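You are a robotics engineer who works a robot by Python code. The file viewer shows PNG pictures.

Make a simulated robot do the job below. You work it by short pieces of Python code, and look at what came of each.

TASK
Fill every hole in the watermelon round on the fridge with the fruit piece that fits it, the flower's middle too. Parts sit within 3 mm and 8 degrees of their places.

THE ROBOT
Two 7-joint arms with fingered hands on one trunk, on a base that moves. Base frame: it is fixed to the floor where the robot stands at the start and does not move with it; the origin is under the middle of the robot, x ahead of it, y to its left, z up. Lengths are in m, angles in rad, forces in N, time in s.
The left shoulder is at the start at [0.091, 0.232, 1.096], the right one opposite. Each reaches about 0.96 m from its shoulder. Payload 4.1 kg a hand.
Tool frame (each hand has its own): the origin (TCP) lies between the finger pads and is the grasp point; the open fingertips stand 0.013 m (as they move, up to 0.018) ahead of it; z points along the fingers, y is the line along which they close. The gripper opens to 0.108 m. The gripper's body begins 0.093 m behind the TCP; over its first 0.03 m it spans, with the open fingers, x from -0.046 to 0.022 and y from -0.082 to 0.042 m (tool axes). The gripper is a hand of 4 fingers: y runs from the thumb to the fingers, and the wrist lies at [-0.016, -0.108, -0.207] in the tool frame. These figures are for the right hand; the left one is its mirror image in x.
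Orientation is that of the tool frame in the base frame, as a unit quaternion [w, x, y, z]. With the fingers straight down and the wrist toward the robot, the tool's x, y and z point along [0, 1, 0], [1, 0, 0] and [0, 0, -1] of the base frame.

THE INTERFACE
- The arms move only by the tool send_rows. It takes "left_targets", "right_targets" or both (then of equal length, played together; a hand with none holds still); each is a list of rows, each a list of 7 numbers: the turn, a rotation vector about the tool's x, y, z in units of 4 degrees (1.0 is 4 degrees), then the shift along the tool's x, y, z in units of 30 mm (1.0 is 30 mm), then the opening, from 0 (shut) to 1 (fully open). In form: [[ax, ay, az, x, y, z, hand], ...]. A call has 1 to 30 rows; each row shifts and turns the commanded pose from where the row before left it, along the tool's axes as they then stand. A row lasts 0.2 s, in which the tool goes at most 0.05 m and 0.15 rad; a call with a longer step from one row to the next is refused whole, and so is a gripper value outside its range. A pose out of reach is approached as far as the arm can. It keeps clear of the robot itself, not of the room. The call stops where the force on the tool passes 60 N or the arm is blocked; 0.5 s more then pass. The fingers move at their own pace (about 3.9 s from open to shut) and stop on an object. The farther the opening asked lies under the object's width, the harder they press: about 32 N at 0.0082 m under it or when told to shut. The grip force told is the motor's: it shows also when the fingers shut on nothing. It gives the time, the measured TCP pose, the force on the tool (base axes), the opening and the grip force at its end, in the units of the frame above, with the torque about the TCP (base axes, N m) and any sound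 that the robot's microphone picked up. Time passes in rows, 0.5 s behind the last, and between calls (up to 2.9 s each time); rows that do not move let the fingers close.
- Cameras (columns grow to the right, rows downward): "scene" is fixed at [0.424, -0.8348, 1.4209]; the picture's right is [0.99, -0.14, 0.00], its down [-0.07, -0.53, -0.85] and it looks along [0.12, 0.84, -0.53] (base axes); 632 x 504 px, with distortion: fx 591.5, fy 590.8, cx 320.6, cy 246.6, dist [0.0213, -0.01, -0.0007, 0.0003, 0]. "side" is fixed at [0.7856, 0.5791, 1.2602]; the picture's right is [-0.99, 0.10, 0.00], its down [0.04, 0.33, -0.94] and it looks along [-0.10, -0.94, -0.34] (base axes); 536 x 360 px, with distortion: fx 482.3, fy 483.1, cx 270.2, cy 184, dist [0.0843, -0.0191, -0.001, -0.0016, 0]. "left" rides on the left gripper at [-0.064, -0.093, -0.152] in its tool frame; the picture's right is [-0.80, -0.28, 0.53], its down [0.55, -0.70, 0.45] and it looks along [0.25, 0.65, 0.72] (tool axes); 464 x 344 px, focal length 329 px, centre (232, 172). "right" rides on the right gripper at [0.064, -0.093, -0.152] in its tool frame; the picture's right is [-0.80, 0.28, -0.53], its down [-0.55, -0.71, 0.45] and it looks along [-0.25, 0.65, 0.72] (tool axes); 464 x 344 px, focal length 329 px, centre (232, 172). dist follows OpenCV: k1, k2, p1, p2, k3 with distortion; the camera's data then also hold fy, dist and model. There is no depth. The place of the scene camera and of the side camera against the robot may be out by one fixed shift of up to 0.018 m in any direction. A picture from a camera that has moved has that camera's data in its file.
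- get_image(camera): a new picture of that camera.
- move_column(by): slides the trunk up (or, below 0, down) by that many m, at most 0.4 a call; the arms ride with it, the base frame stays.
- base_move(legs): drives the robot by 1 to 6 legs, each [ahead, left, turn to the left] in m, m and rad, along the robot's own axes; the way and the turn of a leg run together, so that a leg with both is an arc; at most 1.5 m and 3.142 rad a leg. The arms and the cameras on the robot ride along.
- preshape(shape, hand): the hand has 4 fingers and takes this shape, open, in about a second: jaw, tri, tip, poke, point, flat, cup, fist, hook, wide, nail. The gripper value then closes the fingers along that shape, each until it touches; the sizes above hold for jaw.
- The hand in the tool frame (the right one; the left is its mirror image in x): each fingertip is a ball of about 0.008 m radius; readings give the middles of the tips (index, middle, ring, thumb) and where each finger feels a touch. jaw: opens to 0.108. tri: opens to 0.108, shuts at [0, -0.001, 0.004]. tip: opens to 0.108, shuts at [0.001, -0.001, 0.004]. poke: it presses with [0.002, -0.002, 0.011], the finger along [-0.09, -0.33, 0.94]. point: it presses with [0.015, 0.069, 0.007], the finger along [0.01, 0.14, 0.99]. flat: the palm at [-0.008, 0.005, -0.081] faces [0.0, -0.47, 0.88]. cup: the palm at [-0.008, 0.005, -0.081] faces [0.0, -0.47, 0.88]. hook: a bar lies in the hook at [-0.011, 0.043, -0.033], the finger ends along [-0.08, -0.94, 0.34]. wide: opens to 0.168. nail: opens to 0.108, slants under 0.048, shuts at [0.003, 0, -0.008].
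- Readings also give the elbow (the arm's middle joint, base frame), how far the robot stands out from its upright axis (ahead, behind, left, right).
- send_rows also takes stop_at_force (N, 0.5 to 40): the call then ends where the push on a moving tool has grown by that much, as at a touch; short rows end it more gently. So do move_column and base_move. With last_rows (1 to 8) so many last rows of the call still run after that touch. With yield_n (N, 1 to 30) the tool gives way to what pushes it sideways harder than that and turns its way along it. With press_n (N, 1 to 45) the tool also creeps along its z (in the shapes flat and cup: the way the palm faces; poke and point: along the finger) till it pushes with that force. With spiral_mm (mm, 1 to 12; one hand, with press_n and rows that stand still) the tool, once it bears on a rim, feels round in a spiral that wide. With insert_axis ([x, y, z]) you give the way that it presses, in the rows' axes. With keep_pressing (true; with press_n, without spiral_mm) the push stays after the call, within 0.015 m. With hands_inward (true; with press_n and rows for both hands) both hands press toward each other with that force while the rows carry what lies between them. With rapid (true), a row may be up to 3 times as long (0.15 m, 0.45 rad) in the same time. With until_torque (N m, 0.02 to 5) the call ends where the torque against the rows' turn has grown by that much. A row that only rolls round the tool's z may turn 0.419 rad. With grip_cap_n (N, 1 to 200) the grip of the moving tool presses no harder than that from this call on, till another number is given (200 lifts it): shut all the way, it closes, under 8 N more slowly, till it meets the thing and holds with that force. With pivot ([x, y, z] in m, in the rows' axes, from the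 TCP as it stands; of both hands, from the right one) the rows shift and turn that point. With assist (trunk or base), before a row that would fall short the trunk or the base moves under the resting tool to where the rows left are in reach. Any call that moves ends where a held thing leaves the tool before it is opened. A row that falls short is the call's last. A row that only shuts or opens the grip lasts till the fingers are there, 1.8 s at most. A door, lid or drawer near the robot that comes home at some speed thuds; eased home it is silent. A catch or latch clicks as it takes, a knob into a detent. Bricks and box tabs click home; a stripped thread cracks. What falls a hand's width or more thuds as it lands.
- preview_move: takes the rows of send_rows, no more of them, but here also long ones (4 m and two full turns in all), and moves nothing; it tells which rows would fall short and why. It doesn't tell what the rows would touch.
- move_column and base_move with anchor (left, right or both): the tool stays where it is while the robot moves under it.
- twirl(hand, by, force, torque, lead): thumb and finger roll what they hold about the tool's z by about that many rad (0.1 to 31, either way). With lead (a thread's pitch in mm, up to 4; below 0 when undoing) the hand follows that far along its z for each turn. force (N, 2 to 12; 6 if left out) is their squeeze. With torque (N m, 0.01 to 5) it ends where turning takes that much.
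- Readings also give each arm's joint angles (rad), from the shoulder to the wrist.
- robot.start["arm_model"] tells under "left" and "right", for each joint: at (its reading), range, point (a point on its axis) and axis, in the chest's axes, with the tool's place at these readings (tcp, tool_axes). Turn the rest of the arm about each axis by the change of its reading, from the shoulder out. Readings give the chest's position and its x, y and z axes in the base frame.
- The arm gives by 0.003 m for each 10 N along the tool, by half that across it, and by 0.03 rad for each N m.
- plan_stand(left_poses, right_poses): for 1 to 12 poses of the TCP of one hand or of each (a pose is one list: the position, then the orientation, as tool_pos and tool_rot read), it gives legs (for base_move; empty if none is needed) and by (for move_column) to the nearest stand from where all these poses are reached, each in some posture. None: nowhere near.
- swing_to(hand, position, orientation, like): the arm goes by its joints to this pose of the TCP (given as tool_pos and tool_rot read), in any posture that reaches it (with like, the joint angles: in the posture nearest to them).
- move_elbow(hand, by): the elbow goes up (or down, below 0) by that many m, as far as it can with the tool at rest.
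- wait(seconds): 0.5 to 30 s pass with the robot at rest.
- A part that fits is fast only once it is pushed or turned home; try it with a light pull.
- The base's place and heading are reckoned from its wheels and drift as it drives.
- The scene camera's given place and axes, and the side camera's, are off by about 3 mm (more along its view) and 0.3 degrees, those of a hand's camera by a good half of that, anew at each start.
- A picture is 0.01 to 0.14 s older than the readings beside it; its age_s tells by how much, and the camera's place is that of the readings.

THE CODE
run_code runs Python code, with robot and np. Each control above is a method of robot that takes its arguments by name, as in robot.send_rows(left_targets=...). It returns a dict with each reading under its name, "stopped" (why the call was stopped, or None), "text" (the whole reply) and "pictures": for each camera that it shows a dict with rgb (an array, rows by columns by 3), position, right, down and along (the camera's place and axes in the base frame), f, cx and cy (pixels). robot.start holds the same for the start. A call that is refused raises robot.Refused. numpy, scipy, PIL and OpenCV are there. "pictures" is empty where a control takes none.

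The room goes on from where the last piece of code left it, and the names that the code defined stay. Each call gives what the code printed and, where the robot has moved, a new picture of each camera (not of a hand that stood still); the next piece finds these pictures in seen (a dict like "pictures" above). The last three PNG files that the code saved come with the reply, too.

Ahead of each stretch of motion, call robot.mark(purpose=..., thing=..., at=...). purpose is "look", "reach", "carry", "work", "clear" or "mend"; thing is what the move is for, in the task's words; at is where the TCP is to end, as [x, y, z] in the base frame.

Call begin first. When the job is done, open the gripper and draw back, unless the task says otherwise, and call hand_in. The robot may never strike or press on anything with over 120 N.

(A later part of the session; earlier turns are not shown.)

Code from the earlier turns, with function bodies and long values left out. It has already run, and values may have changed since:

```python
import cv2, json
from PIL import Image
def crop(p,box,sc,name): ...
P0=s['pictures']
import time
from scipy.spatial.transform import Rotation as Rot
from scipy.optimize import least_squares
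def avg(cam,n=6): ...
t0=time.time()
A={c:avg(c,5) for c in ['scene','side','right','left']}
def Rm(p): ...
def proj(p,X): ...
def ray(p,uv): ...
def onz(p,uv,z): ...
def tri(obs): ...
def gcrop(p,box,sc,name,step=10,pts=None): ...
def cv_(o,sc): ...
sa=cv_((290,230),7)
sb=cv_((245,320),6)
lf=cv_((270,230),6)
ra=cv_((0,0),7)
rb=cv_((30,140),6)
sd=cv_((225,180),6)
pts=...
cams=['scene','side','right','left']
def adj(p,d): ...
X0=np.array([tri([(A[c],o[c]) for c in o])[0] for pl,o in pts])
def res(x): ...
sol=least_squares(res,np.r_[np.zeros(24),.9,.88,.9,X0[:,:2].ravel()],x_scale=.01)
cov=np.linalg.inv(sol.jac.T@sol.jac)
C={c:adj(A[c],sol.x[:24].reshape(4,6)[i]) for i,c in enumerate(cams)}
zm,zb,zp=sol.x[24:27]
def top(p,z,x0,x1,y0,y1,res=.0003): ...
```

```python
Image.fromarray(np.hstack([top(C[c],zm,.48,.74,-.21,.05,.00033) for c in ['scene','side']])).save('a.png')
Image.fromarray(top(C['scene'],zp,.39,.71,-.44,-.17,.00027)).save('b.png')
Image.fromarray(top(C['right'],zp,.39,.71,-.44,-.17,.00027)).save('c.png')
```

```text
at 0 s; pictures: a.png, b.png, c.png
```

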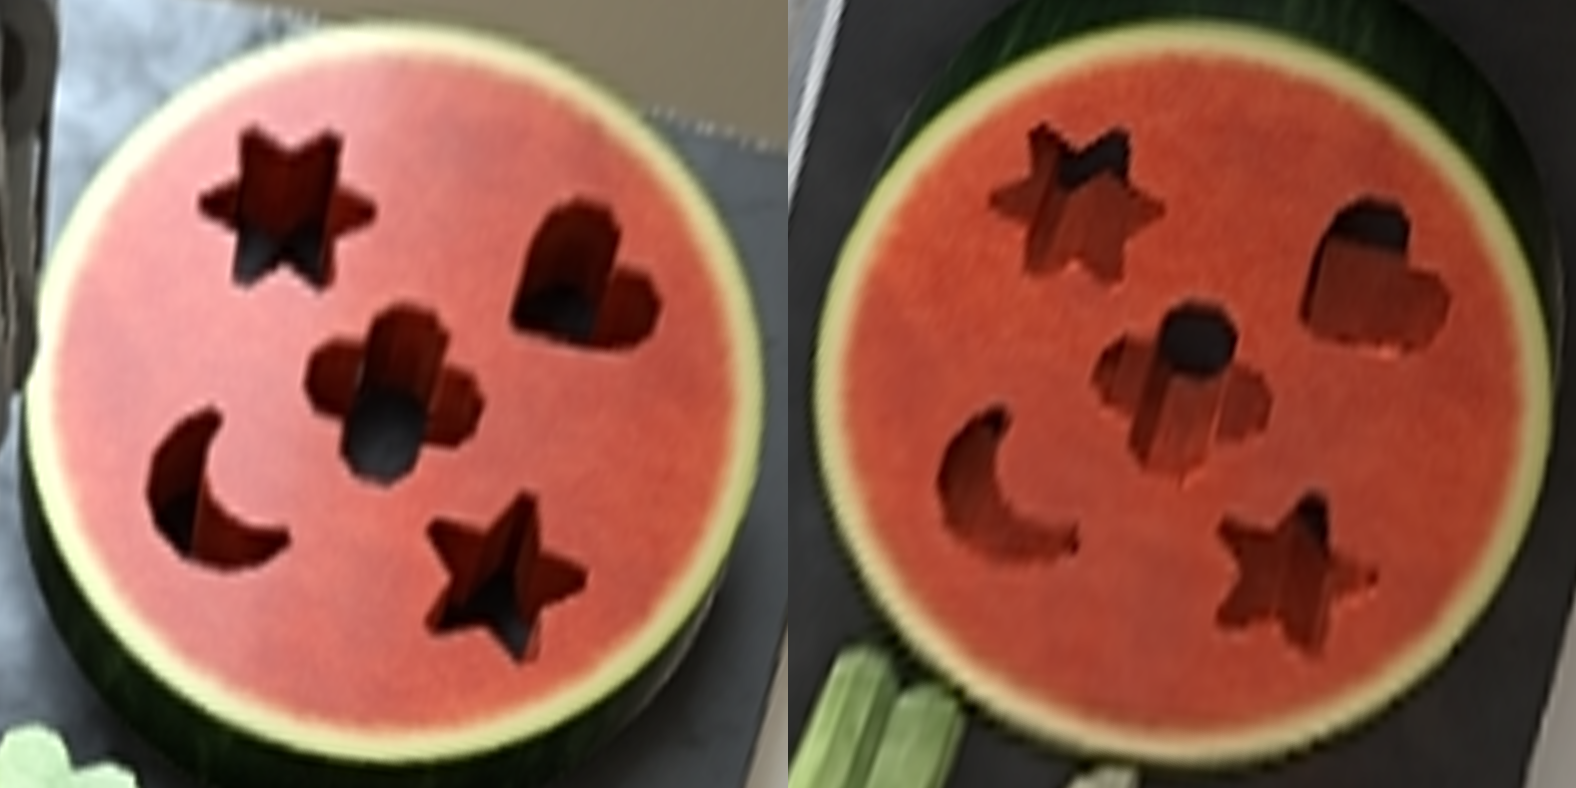

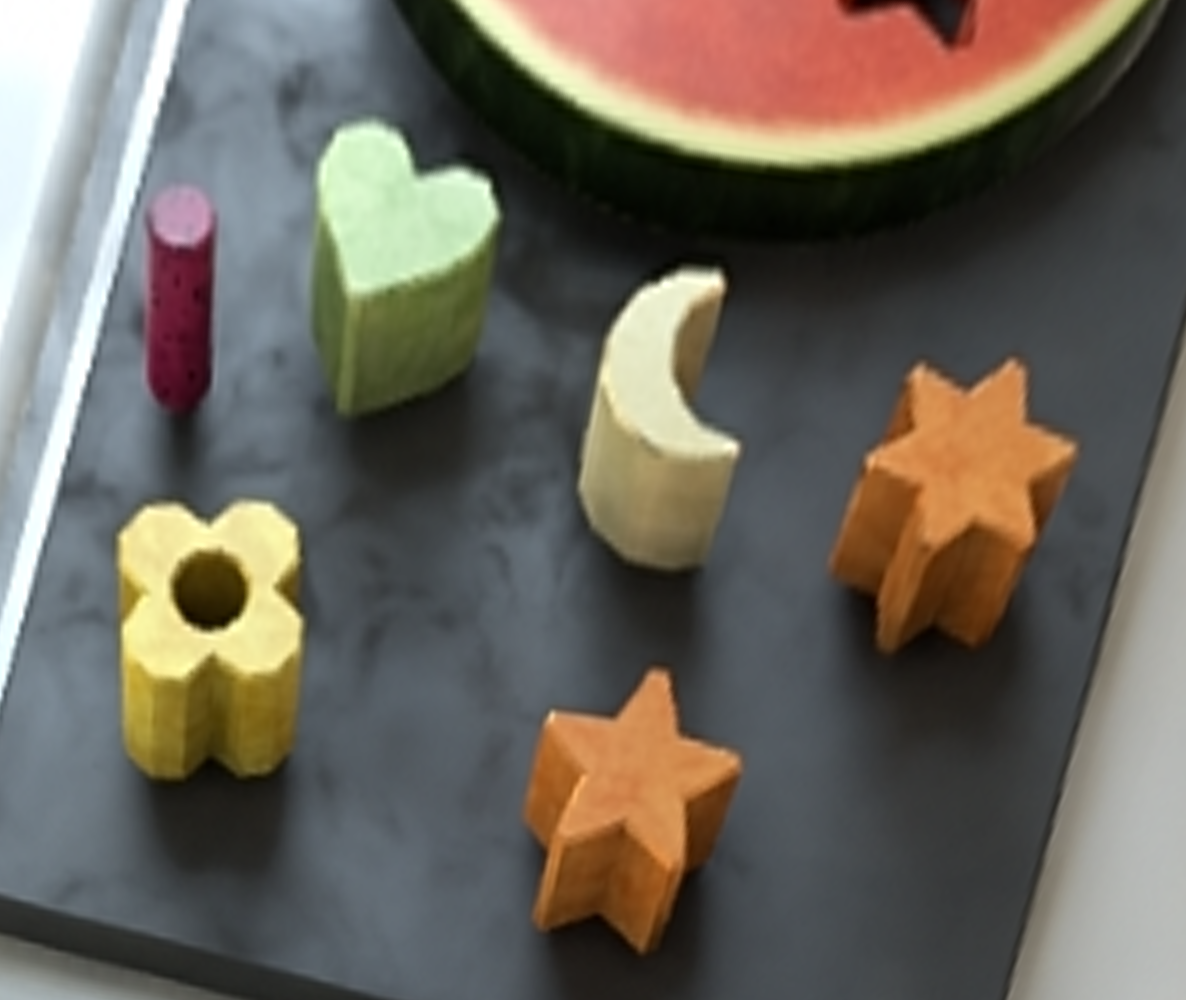

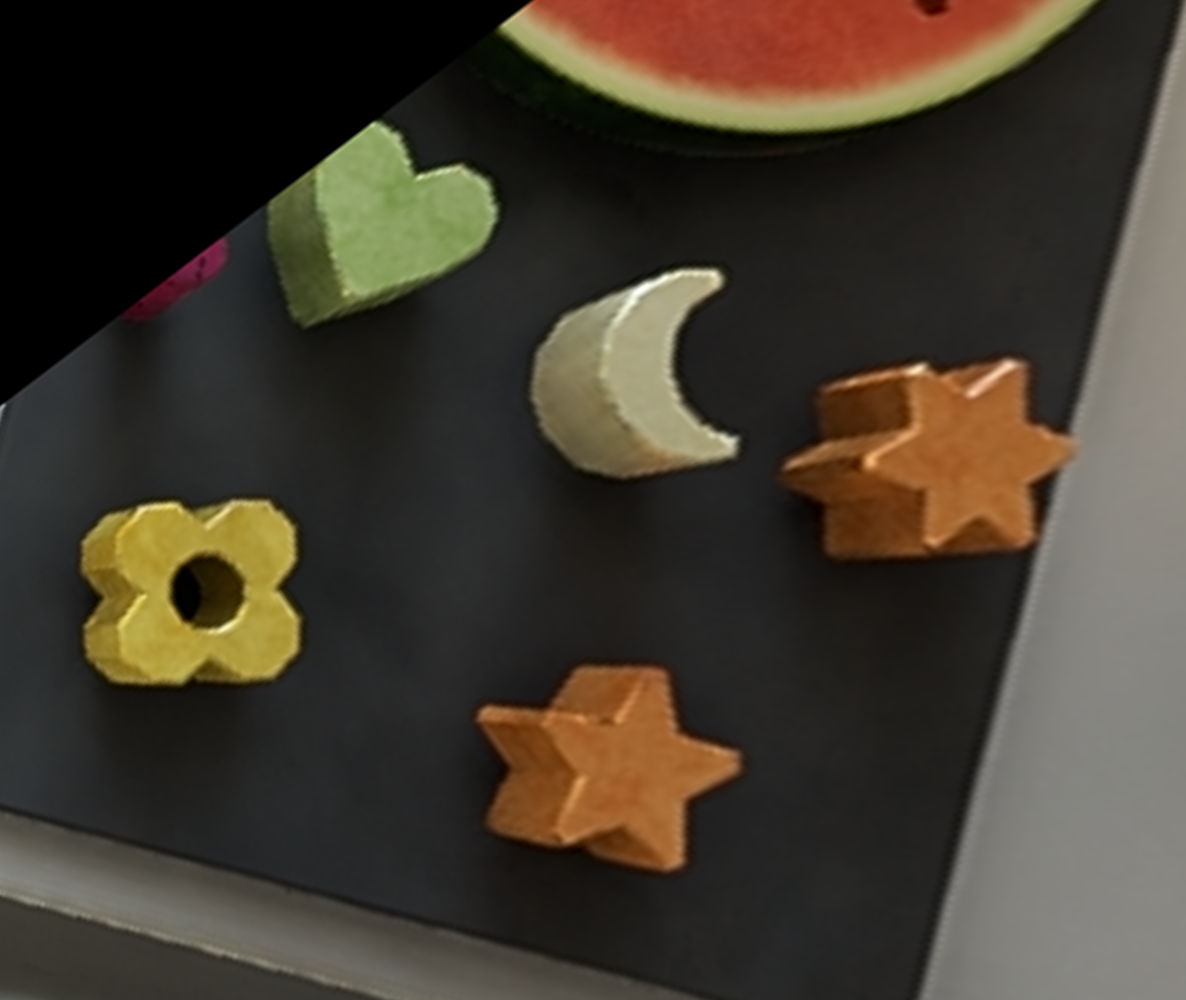

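```python
pc={'flower':(.4465,-.3294),'heart':(.498,-.226),'moon':(.570,-.268),'s6':(.6524,-.2928),'s5':(.5617,-.3782)}
hc={'flower':(.610,-.080),'heart':(.674,-.041),'moon':(.551,-.111),'s6':(.575,-.019),'s5':(.6453,-.1404)}
def tile(p,z,c,h=.036,res=.00012):
    im=top(p,z,c[0]-h,c[0]+h-1e-9,c[1]-h+1e-9,c[1]+h,res)[:600,:600].copy()
    return im
for k,n in zip(['flower','heart','moon'],'abc'):
    Image.fromarray(np.vstack([np.hstack([tile(C['scene'],zp,pc[k]),tile(C['right'],zp,pc[k])]),np.hstack([tile(C['scene'],zm,hc[k]),tile(C['side'],zm,hc[k])])])).save(n+'.png')
```

```text
at 0 s; pictures: a.png, b.png, c.png
```

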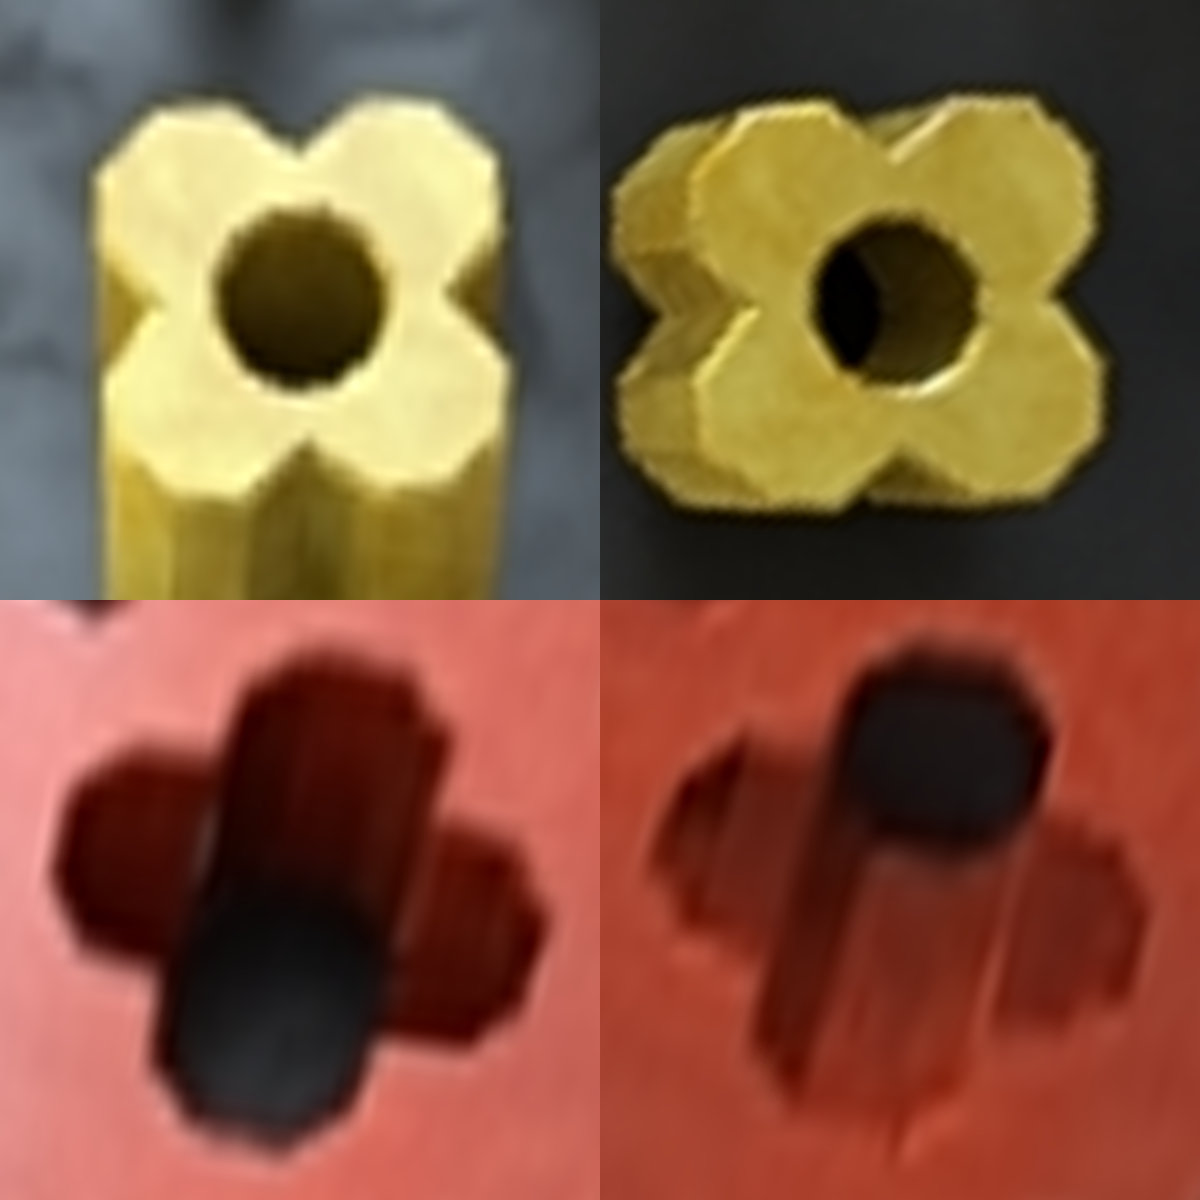

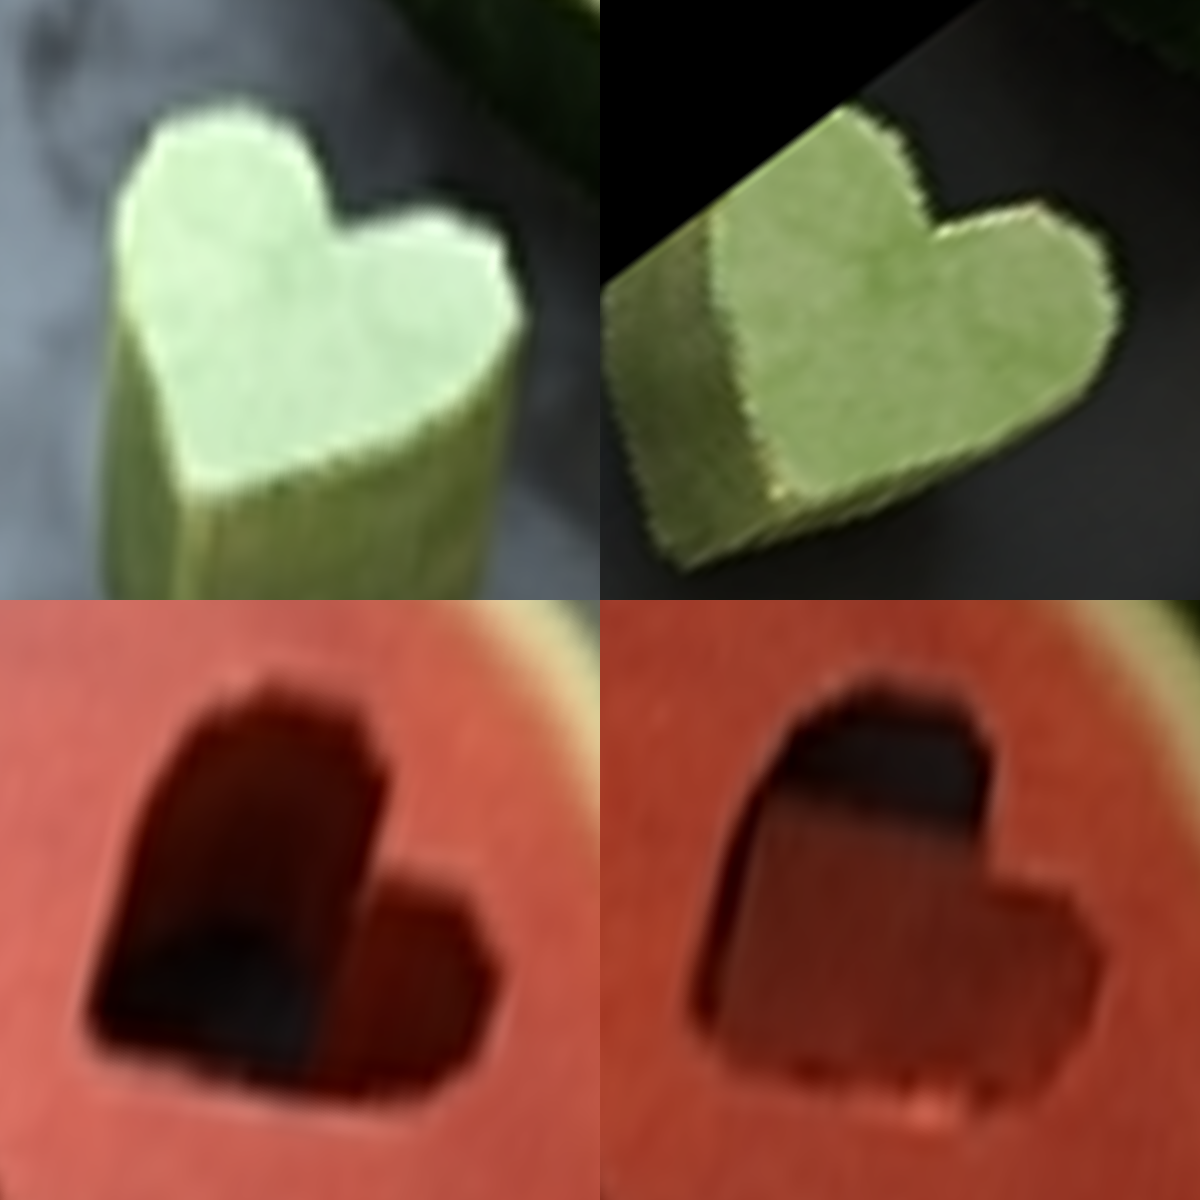

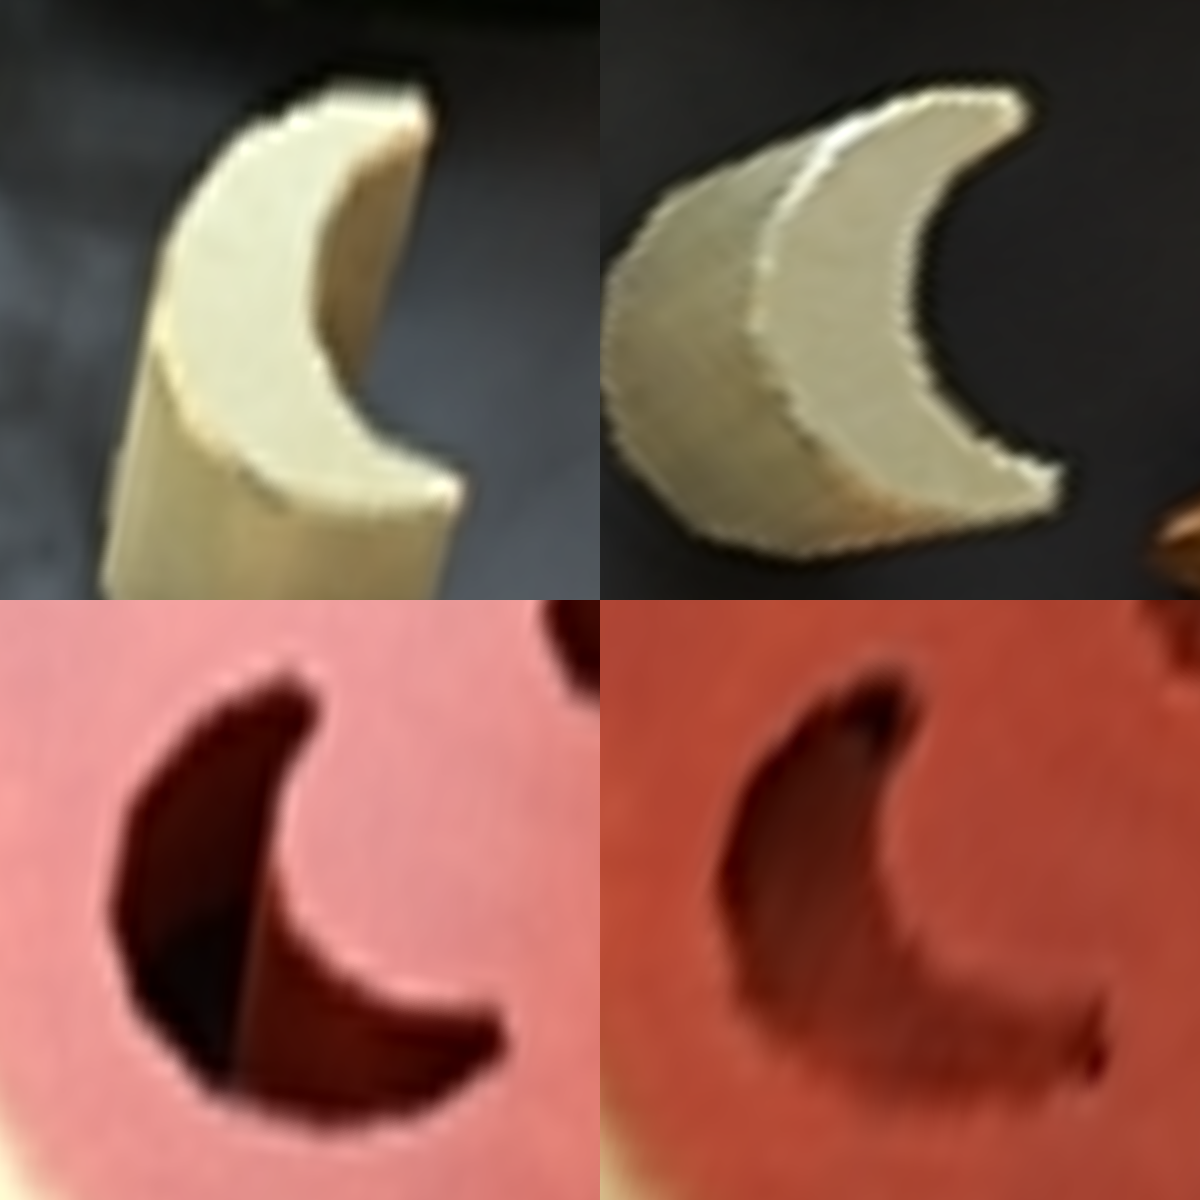

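```python
from scipy.ndimage import map_coordinates
def Rz(a): c,s=np.cos(a),np.sin(a); return np.array([[c,-s,0],[s,c,0],[0,0,1]])
def rot2(P,a): return P@Rz(a)[:2,:2].T
def shape(k,q):
    q=np.array(q)*1e-3
    if k in('s5','s6'):
        n=int(k[1]); R,w,r=q
        b=np.array([[R,-w],[R,w],[r*np.cos(np.pi/n),r*np.sin(np.pi/n)]])
        return np.vstack([rot2(b,2*np.pi*i/n) for i in range(n)])
    if k=='flower':
        a,b,c,d,r=q; B=np.array([[c,-d],[a,-b],[a,b],[c,d],[r*.7071,r*.7071]])
        return np.vstack([rot2(B,np.pi/2*i) for i in range(4)])
    if k=='heart':
        h=q[1:].reshape(-1,2); return np.vstack([[q[0],0],h,(h*[1,-1])[::-1]])
    if k=='moon':
        cx,R,a,ci,ri,ai=q; a*=1e3*np.pi/180; ai*=1e3*np.pi/180
        t=np.linspace(a,2*np.pi-a,11); u=np.linspace(2*np.pi-ai,ai,9)
        return np.vstack([np.c_[cx+R*np.cos(t),R*np.sin(t)],np.c_[ci+ri*np.cos(u),ri*np.sin(u)]])
    if k in('peg','disc','bore'):
        t=np.linspace(0,2*np.pi,17 if k!='disc' else 97)[:-1]; return q[0]*np.c_[np.cos(t),np.sin(t)]
def offs(P,d):
    e=np.roll(P,-1,0)-P; n=np.c_[e[:,1],-e[:,0]]; n/=np.linalg.norm(n,axis=1)[:,None]
    m=np.roll(n,1,0); return P+d*(n+m)/(1+(n*m).sum(1))[:,None]
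def t2(k,uv,c): uv=np.array(uv,float); return np.c_[(uv[:,0]-300)*.12,(300-uv[:,1])*.12]
hh=rot2(t2(0,[(335,232),(300,130),(240,100),(160,125),(115,205),(125,300),(183,482)],0)-t2(0,[(300,298)],0),-np.radians(61.7)); print(hh.round(1))
SP={'s5':[27.8,1.8,14.5],'s6':[28,1.8,16.5],'flower':[28.8,5.2,22.1,12.1,17.8],'heart':[hh[0,0]]+list(hh[1:].ravel()),'moon':[9,25.5,72,23,21,104],'peg':[9],'bore':[10.3],'disc':[122]}
PP={'flower':[.4463,-.3296,np.radians(46.8)],'heart':[.498,-.2258,np.radians(61.7)],'moon':[.5697,-.2690,np.radians(5.2)],'s6':[.6524,-.2928,np.radians(3.5)],'s5':[.5617,-.3782,np.radians(5)],'peg':[.4388,-.2283,0]}
HP={'flower':[.610,-.080,np.radians(-11)],'heart':[.6745,-.0425,np.radians(30)],'moon':[.5465,-.1145,np.radians(32)],'s6':[.575,-.019,np.radians(-3)],'s5':[.6453,-.1404,np.radians(0)]}
def inpoly(P,Q):
    x,y=Q[:,0][:,None],Q[:,1][:,None]; a=P; b=np.roll(P,-1,0)
    c=((a[:,1]>y)!=(b[:,1]>y))&(x<(b[:,0]-a[:,0])*(y-a[:,1])/(b[:,1]-a[:,1]+1e-15)+a[:,0])
    return c.sum(1)%2==1
def samples(P,step=.0016,marg=.0011):
    out=[]
    for i in range(len(P)):
        L=np.linalg.norm(P[(i+1)%len(P)]-P[i]); n=max(1,int((L-2*marg)/step)+1)
        ts=np.linspace(marg/L,1-marg/L,n) if n>1 else [.5]
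        out+=[(i,t) for t in ts]
    o=np.array(out); return o[:,0].astype(int),o[:,1]
def spts(P,i,t,z):
    a=P[i]; b=P[(i+1)%len(P)]; e=b-a; e=e/np.linalg.norm(e,axis=1)[:,None]
    return np.c_[a+(b-a)*t[:,None],np.zeros(len(i))+z],np.c_[e,np.zeros(len(i))]
def visible(P,X,camloc,H): # prism z in [-H,0]
    v=np.ones(len(X),bool); d=camloc-X; d/=np.linalg.norm(d,axis=1)[:,None]
    for s_ in np.arange(.0008,.08,.001):
        Y=X+d*s_; v&=~(inpoly(P,Y)&(Y[:,2]<0)&(Y[:,2]>-H))
    return v
def findedge(p,X,E,rng=2.,thr=6):
    uv=proj(p,X); tg=proj(p,X+E*1e-4)-uv; tg/=np.linalg.norm(tg,axis=1)[:,None]; n=np.c_[tg[:,1],-tg[:,0]]
    ss=np.arange(-rng-.5,rng+.501,.1); im=p['rgb'].astype(float); h,w=im.shape[:2]
    if '_sp' not in p:
        from scipy.ndimage import spline_filter
        p['_sp']=[spline_filter(cv2.GaussianBlur(im[...,c],(0,0),.5)) for c in range(3)]
    Q=uv[:,None]+n[:,None]*ss[None,:,None]
    pr=np.stack([map_coordinates(p['_sp'][c],[Q[...,1],Q[...,0]],order=3,prefilter=False,mode='nearest') for c in range(3)],-1)
    g=np.linalg.norm(pr[:,10:]-pr[:,:-10],axis=-1); s2=ss[5:-5]
    pk=np.zeros_like(g,bool); pk[:,1:-1]=(g[:,1:-1]>=g[:,2:])&(g[:,1:-1]>g[:,:-2])
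    sc=np.where(pk,g*np.exp(-.5*(s2/(rng*.7))**2),0); j=sc.argmax(1); ar=np.arange(len(j))
    ok=(sc[ar,j]>0)&(g[ar,j]>thr)&(uv[:,0]>3)&(uv[:,0]<w-4)&(uv[:,1]>3)&(uv[:,1]<h-4)&((X-p['position'])@p['along']>0)
    if 'mask' in p:
        ok&=~p['mask'][np.clip(uv[:,1].round().astype(int),0,h-1),np.clip(uv[:,0].round().astype(int),0,w-1)]
    return uv+n*s2[j][:,None],n,ok,g[ar,j]
def overlay(p,polys,box,sc,name=None,pts=None):
    x0,y0,x1,y1=box
    c=cv2.resize(p['rgb'][y0:y1,x0:x1],None,fx=sc,fy=sc,interpolation=cv2.INTER_CUBIC).copy()
    for X in polys:
        if ((X-p['position'])@p['along']).min()<.02: continue
        uv=(proj(p,X)-[x0,y0]+.5)*sc-.5
        cv2.polylines(c,[(uv*16).round().astype(np.int32)],True,(0,255,255),1,cv2.LINE_AA,4)
    if pts is not None:
        for u in pts: cv2.circle(c,tuple(int(v) for v in ((u-[x0,y0]+.5)*sc-.5).round()),1,(0,0,255),-1)
    if name: Image.fromarray(c).save(name)
    return c
def world(P,pose,z): return np.c_[rot2(P,pose[2])+pose[:2],np.full(len(P),z)]
def allpolys():
    L=[world(shape(k,SP[k]),PP[k],zp) for k in PP]+[world(offs(shape(k,SP[k]),.0007),HP[k],zm) for k in HP]
    return L
overlay(C['scene'],allpolys(),(245,230,470,470),5,'a.png');overlay(C['right'],allpolys(),(0,0,200,270),5,'b.png');
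```

```text
[[  9.    0.1]
 [ 17.8   9.6]
 [ 17.5  17.6]
 [ 10.3  24.6]
 [ -0.7  24.8]
 [-10.2  18.4]
 [-26.1   1.9]]
at 0 s; pictures: a.png, b.png
```

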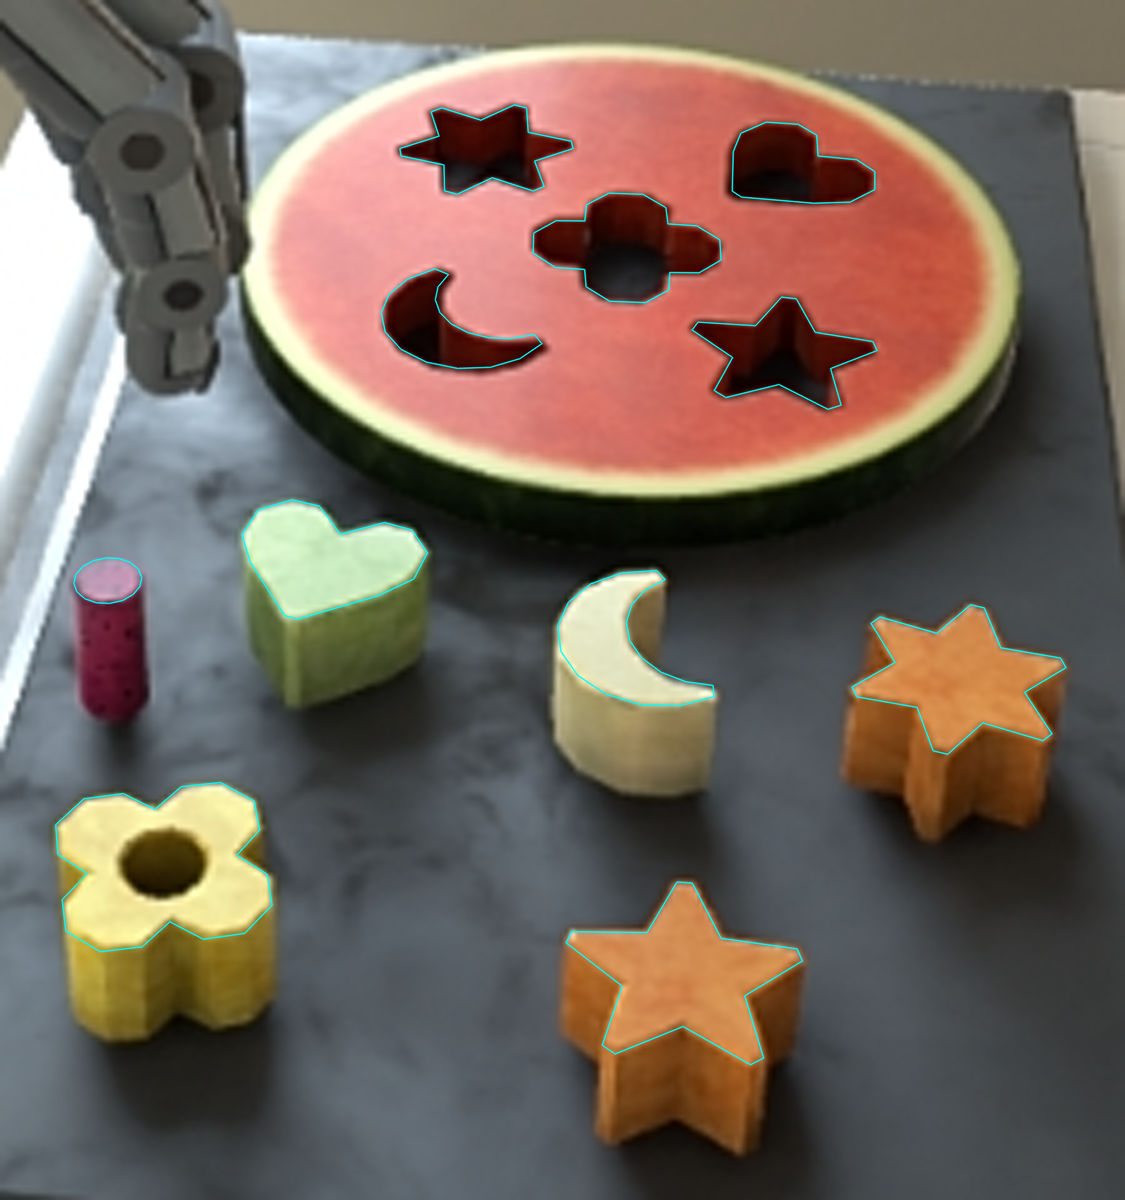

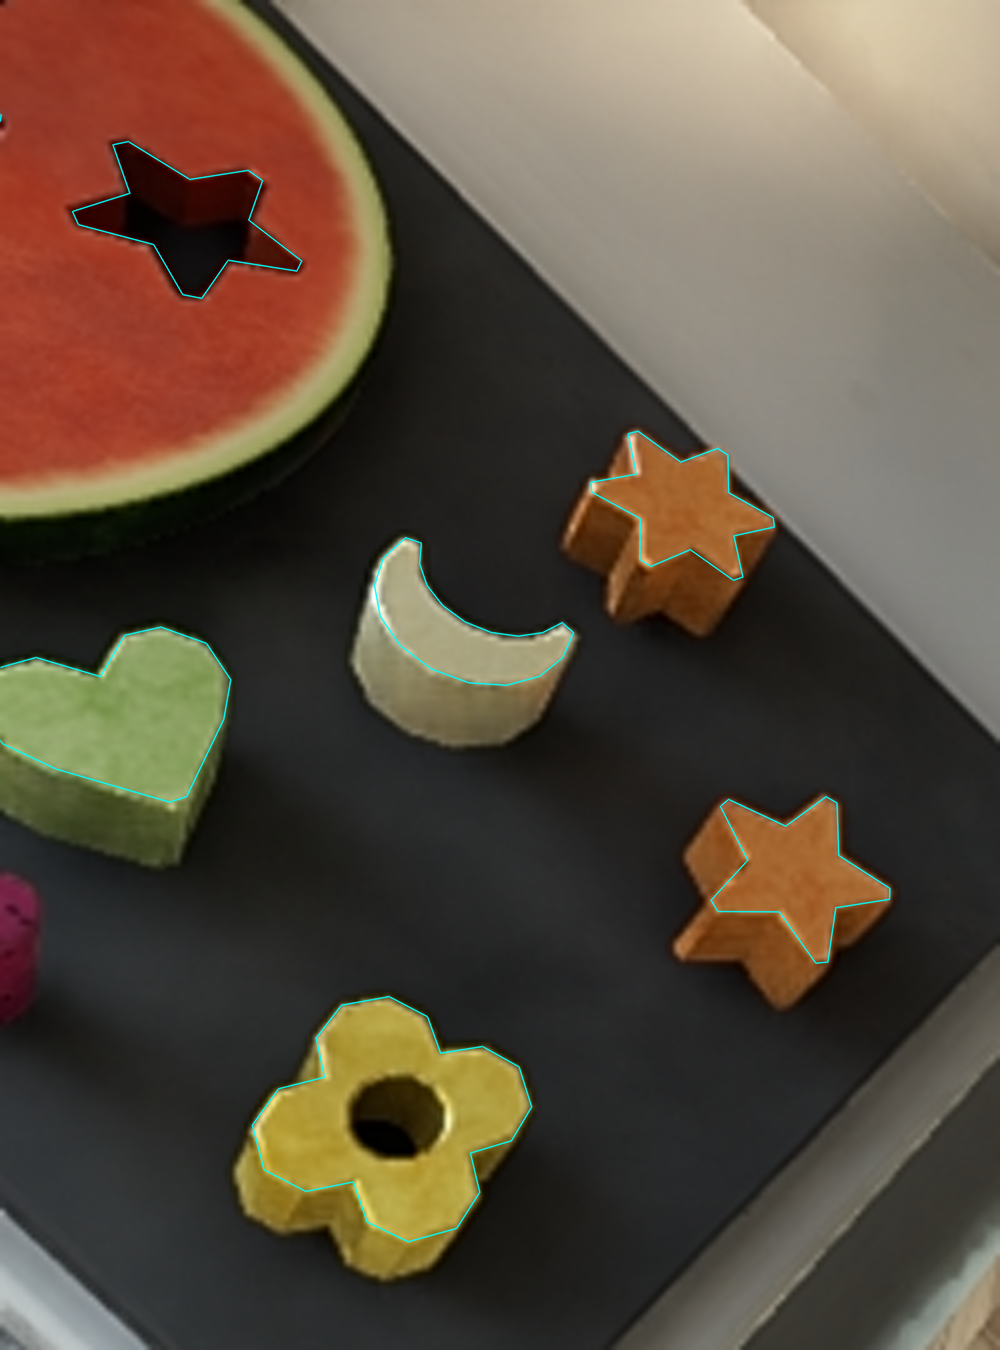

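```python
import copy
G={'z':np.array([zb,zm,zp]),'clr':np.array([.0007]),'zpeg':np.array([0.]),'H_disc':np.array([.610,-.080,0])}
for k in SP: G['S_'+k]=np.array(SP[k],float)*1e-3
for k in PP: G['P_'+k]=np.array(PP[k],float)
for k in HP: G['H_'+k]=np.array(HP[k],float)
for i,c in enumerate(cams):
    d=sol.x[:24].reshape(4,6)[i]; G['C_'+c]=np.r_[Rm(A[c])@d[:3],Rm(A[c])@d[3:]]; G['B_'+c]=np.array([0.])
G0=copy.deepcopy(G)
def cam(p,G=None):
    G=G or globals()['G']
    d=G['C_'+p['cam']]
    if 'id' in p and 'V_'+p['id'] in G: d=d+G['V_'+p['id']]
    R=Rm(p); return adj(p,np.r_[R.T@d[:3],R.T@d[3:]])
def prep(p,c):
    from scipy.ndimage import spline_filter
    p['cam']=c; im=p['rgb'].astype(float)
    p['_sp']=[spline_filter(cv2.GaussianBlur(im[...,j],(0,0),.5)) for j in range(3)]; return p
for c in cams: prep(A[c],c)
def geom(G,o):
    t,k=o
    if t=='H': P=shape(k,G['S_'+k]*1e3); P=P if k=='disc' else offs(P,G['clr'][0]); return P,G['H_'+k],G['z'][1]
    P=shape(k,G['S_'+k]*1e3); pose=G['P_'+('flower' if k=='bore' else k)]
    return P,pose,(G['z'][0] if t=='B' else G['z'][2]+(G['zpeg'][0] if k=='peg' else 0))
def collect(G,views,rng):
    M=[]
    for vi,(p,objs) in enumerate(views):
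        q=cam(p,G)
        for o in objs:
            P,pose,z=geom(G,o); W=world(P,pose,z)[:,:2]; i,t=samples(P,.0016 if o[1]!='disc' else .01)
            X,E=spts(W,i,t,z); v=np.ones(len(X),bool)
            if o[0]=='B':
                v=visible(W,X-[0,0,G['z'][2]-1e-5],q['position']-[0,0,G['z'][2]],1.)
                nn=np.c_[E[:,1],-E[:,0],E[:,2]]; d=q['position']-X; v&=(nn*d).sum(1)/np.linalg.norm(d,axis=1)>.12
            uv,n,ok,g=findedge(q,X,E,rng); ok&=v
            if ok.sum()>1: M.append((vi,o,i[ok],t[ok],uv[ok],n[ok],np.clip(g[ok]/40,.2,1)))
    return M
def resid(G,views,M):
    Q=[cam(p,G) for p,_ in views]; r=[]; cache={}
    for vi,o,i,t,uv,n,w in M:
        if o not in cache: P,pose,z=geom(G,o); cache[o]=(world(P,pose,z)[:,:2],z)
        W,z=cache[o]; X,E=spts(W,i,t,z)
        sg=-1 if (o[0]=='H' and o[1]!='disc') or o[1]=='bore' else 1
        r.append((((proj(Q[vi],X)-uv)*n).sum(1)+sg*G['B_'+views[vi][0]['cam']][0])*w/.4)
    return r
def priors(G,keys):
    r=[np.zeros(1)]
    for k in keys:
        if k in('C_scene','C_side'): r+=[G[k][:3]/.011,G[k][3:]/.004]
        elif k[:2]=='C_': r+=[G[k][:3]/.0015,G[k][3:]/.0025]
        elif k[:2]=='V_': r+=[G[k][:3]/.0003,G[k][3:]/.001]
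        elif k[:2]=='S_': r+=[(G[k]-G0[k])/.002]
        elif k[:2]=='B_': r+=[G[k]/.05]
        elif k in('P_peg','H_disc'): r+=[G[k][2:]/.001]
    return np.concatenate(r)
def refine(G,views,keys,rngs=(2,1.5,1.2)):
    G=copy.deepcopy(G)
    for rng in rngs:
        M=collect(G,views,rng); sz=np.cumsum([0]+[len(G[k]) for k in keys])
        def un(x):
            H=dict(G); H.update({k:x[sz[j]:sz[j+1]] for j,k in enumerate(keys)}); return H
        def f(x):
            H=un(x); r=np.concatenate(resid(H,views,M)); r=np.sign(r)*np.sqrt(np.log1p(r*r))
            return np.r_[r,priors(H,keys)]
        s_=least_squares(f,np.concatenate([G[k] for k in keys]),x_scale=.001,max_nfev=12); G=un(s_.x)
    cv=np.sqrt(np.diag(np.linalg.pinv(s_.jac.T@s_.jac)))
    print('rms px',np.sqrt(np.mean(np.concatenate(resid(G,views,M))**2))*.4,'n',sum(len(m[2]) for m in M))
    return G,{k:cv[sz[j]:sz[j+1]] for j,k in enumerate(keys)},M
names=['flower','heart','moon','s6','s5']
oH=[('H',k) for k in names+['disc']]; oP=[('P',k) for k in names+['peg','bore']]+[('B',k) for k in names+['peg']]
m=np.zeros((504,632),bool); m[:312,:298]=True; A['scene']['mask']=m
views=[(A['scene'],oH+oP),(A['side'],oH+oP),(A['right'],oH+oP),(A['left'],oH)]
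t0=time.time(); G,SD,M=refine(G,views,list(G.keys())); print(time.time()-t0)
np.set_printoptions(suppress=True,precision=4,linewidth=160)
for k in G: print(k,G[k],SD[k])
def allpolys(G): return [world(*geom(G,o)) for o in oH+oP if o[0]!='B']
overlay(cam(A['scene']),allpolys(G),(245,230,470,470),5,'a.png');overlay(cam(A['side']),allpolys(G),(250,180,440,330),6,'b.png');overlay(cam(A['left']),allpolys(G),(270,230,464,344),5,'c.png');
```

```text
rms px 0.28670284657756934 n 3512
13.507054090499878
z [0.8663 0.885  0.8966] [0.0026 0.0025 0.0024]
clr [0.001] [0.0001]
zpeg [0.0027] [0.0006]
H_disc [ 0.6089 -0.0792  0.    ] [0.0015 0.0015 0.001 ]
S_s5 [0.028  0.0022 0.0151] [0.0002 0.0001 0.0001]
S_s6 [0.028  0.0021 0.0172] [0.0002 0.0001 0.0001]
S_flower [0.0286 0.0051 0.0227 0.0117 0.0179] [0.0002 0.0002 0.0002 0.0001 0.0002]
S_heart [ 0.0095  0.0174  0.0089  0.0176  0.0178  0.0105  0.0247 -0.0002  0.0248 -0.01    0.0191 -0.0272  0.0022] [0.0008 0.0008 0.0003 0.0008 0.0004 0.0008 0.0002 0.0009 0.0003 0.0009 0.0006 0.0008 0.0003]
S_moon [0.0089 0.0262 0.0726 0.0231 0.0214 0.1042] [0.0014 0.0002 0.0008 0.0014 0.0002 0.001 ]
S_peg [0.0083] [0.0002]
S_bore [0.0102] [0.0001]
S_disc [0.1216] [0.0006]
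P_flower [ 0.445  -0.3287  0.8222] [0.0012 0.0012 0.0032]
P_heart [ 0.4966 -0.225   1.0792] [0.0013 0.0014 0.0053]
P_moon [ 0.5682 -0.2687  0.0923] [0.002  0.0012 0.0071]
P_s6 [ 0.6506 -0.2921  0.0615] [0.0017 0.0013 0.0033]
P_s5 [ 0.5599 -0.3771  0.0856] [0.0014 0.0014 0.0028]
P_peg [ 0.4376 -0.2304 -0.    ] [0.0012 0.0014 0.001 ]
H_flower [ 0.6087 -0.0789 -0.2642] [0.0015 0.0015 0.0052]
H_heart [ 0.6724 -0.0422  0.5197] [0.0019 0.0017 0.0066]
H_moon [ 0.5467 -0.1147  0.5113] [0.0019 0.0016 0.0101]
H_s6 [ 0.5737 -0.018  -0.0546] [0.0015 0.0017 0.0041]
H_s5 [ 0.6439 -0.1399 -0.0172] [0.0016 0.0014 0.0029]
C_scene [ 0.0029 -0.0114  0.0062 -0.0039 -0.0007 -0.0045] [0.0017 0.0017 0.003  0.0007 0.0015 0.001 ]
B_scene [0.0735] [0.0242]
C_side [-0.0109 -0.0009 -0.0175 -0.0018  0.0032  0.0006] [0.0024 0.0022 0.0044 0.0007 0.0015 0.0008]
B_side [-0.0694] [0.0194]
C_right [ 0.0005 -0.0003  0.0005 -0.0014 -0.0041  0.0033] [0.0012 0.0014 0.0012 0.0013 0.0013 0.0013]
B_right [-0.0467] [0.0293]
C_left [ 0.0005  0.0007 -0.0005 -0.0021  0.0007 -0.0003] [0.0013 0.0012 0.0012 0.0022 0.0023 0.0018]
B_left [-0.1147] [0.0436]
at 0 s; pictures: a.png, b.png, c.png
```

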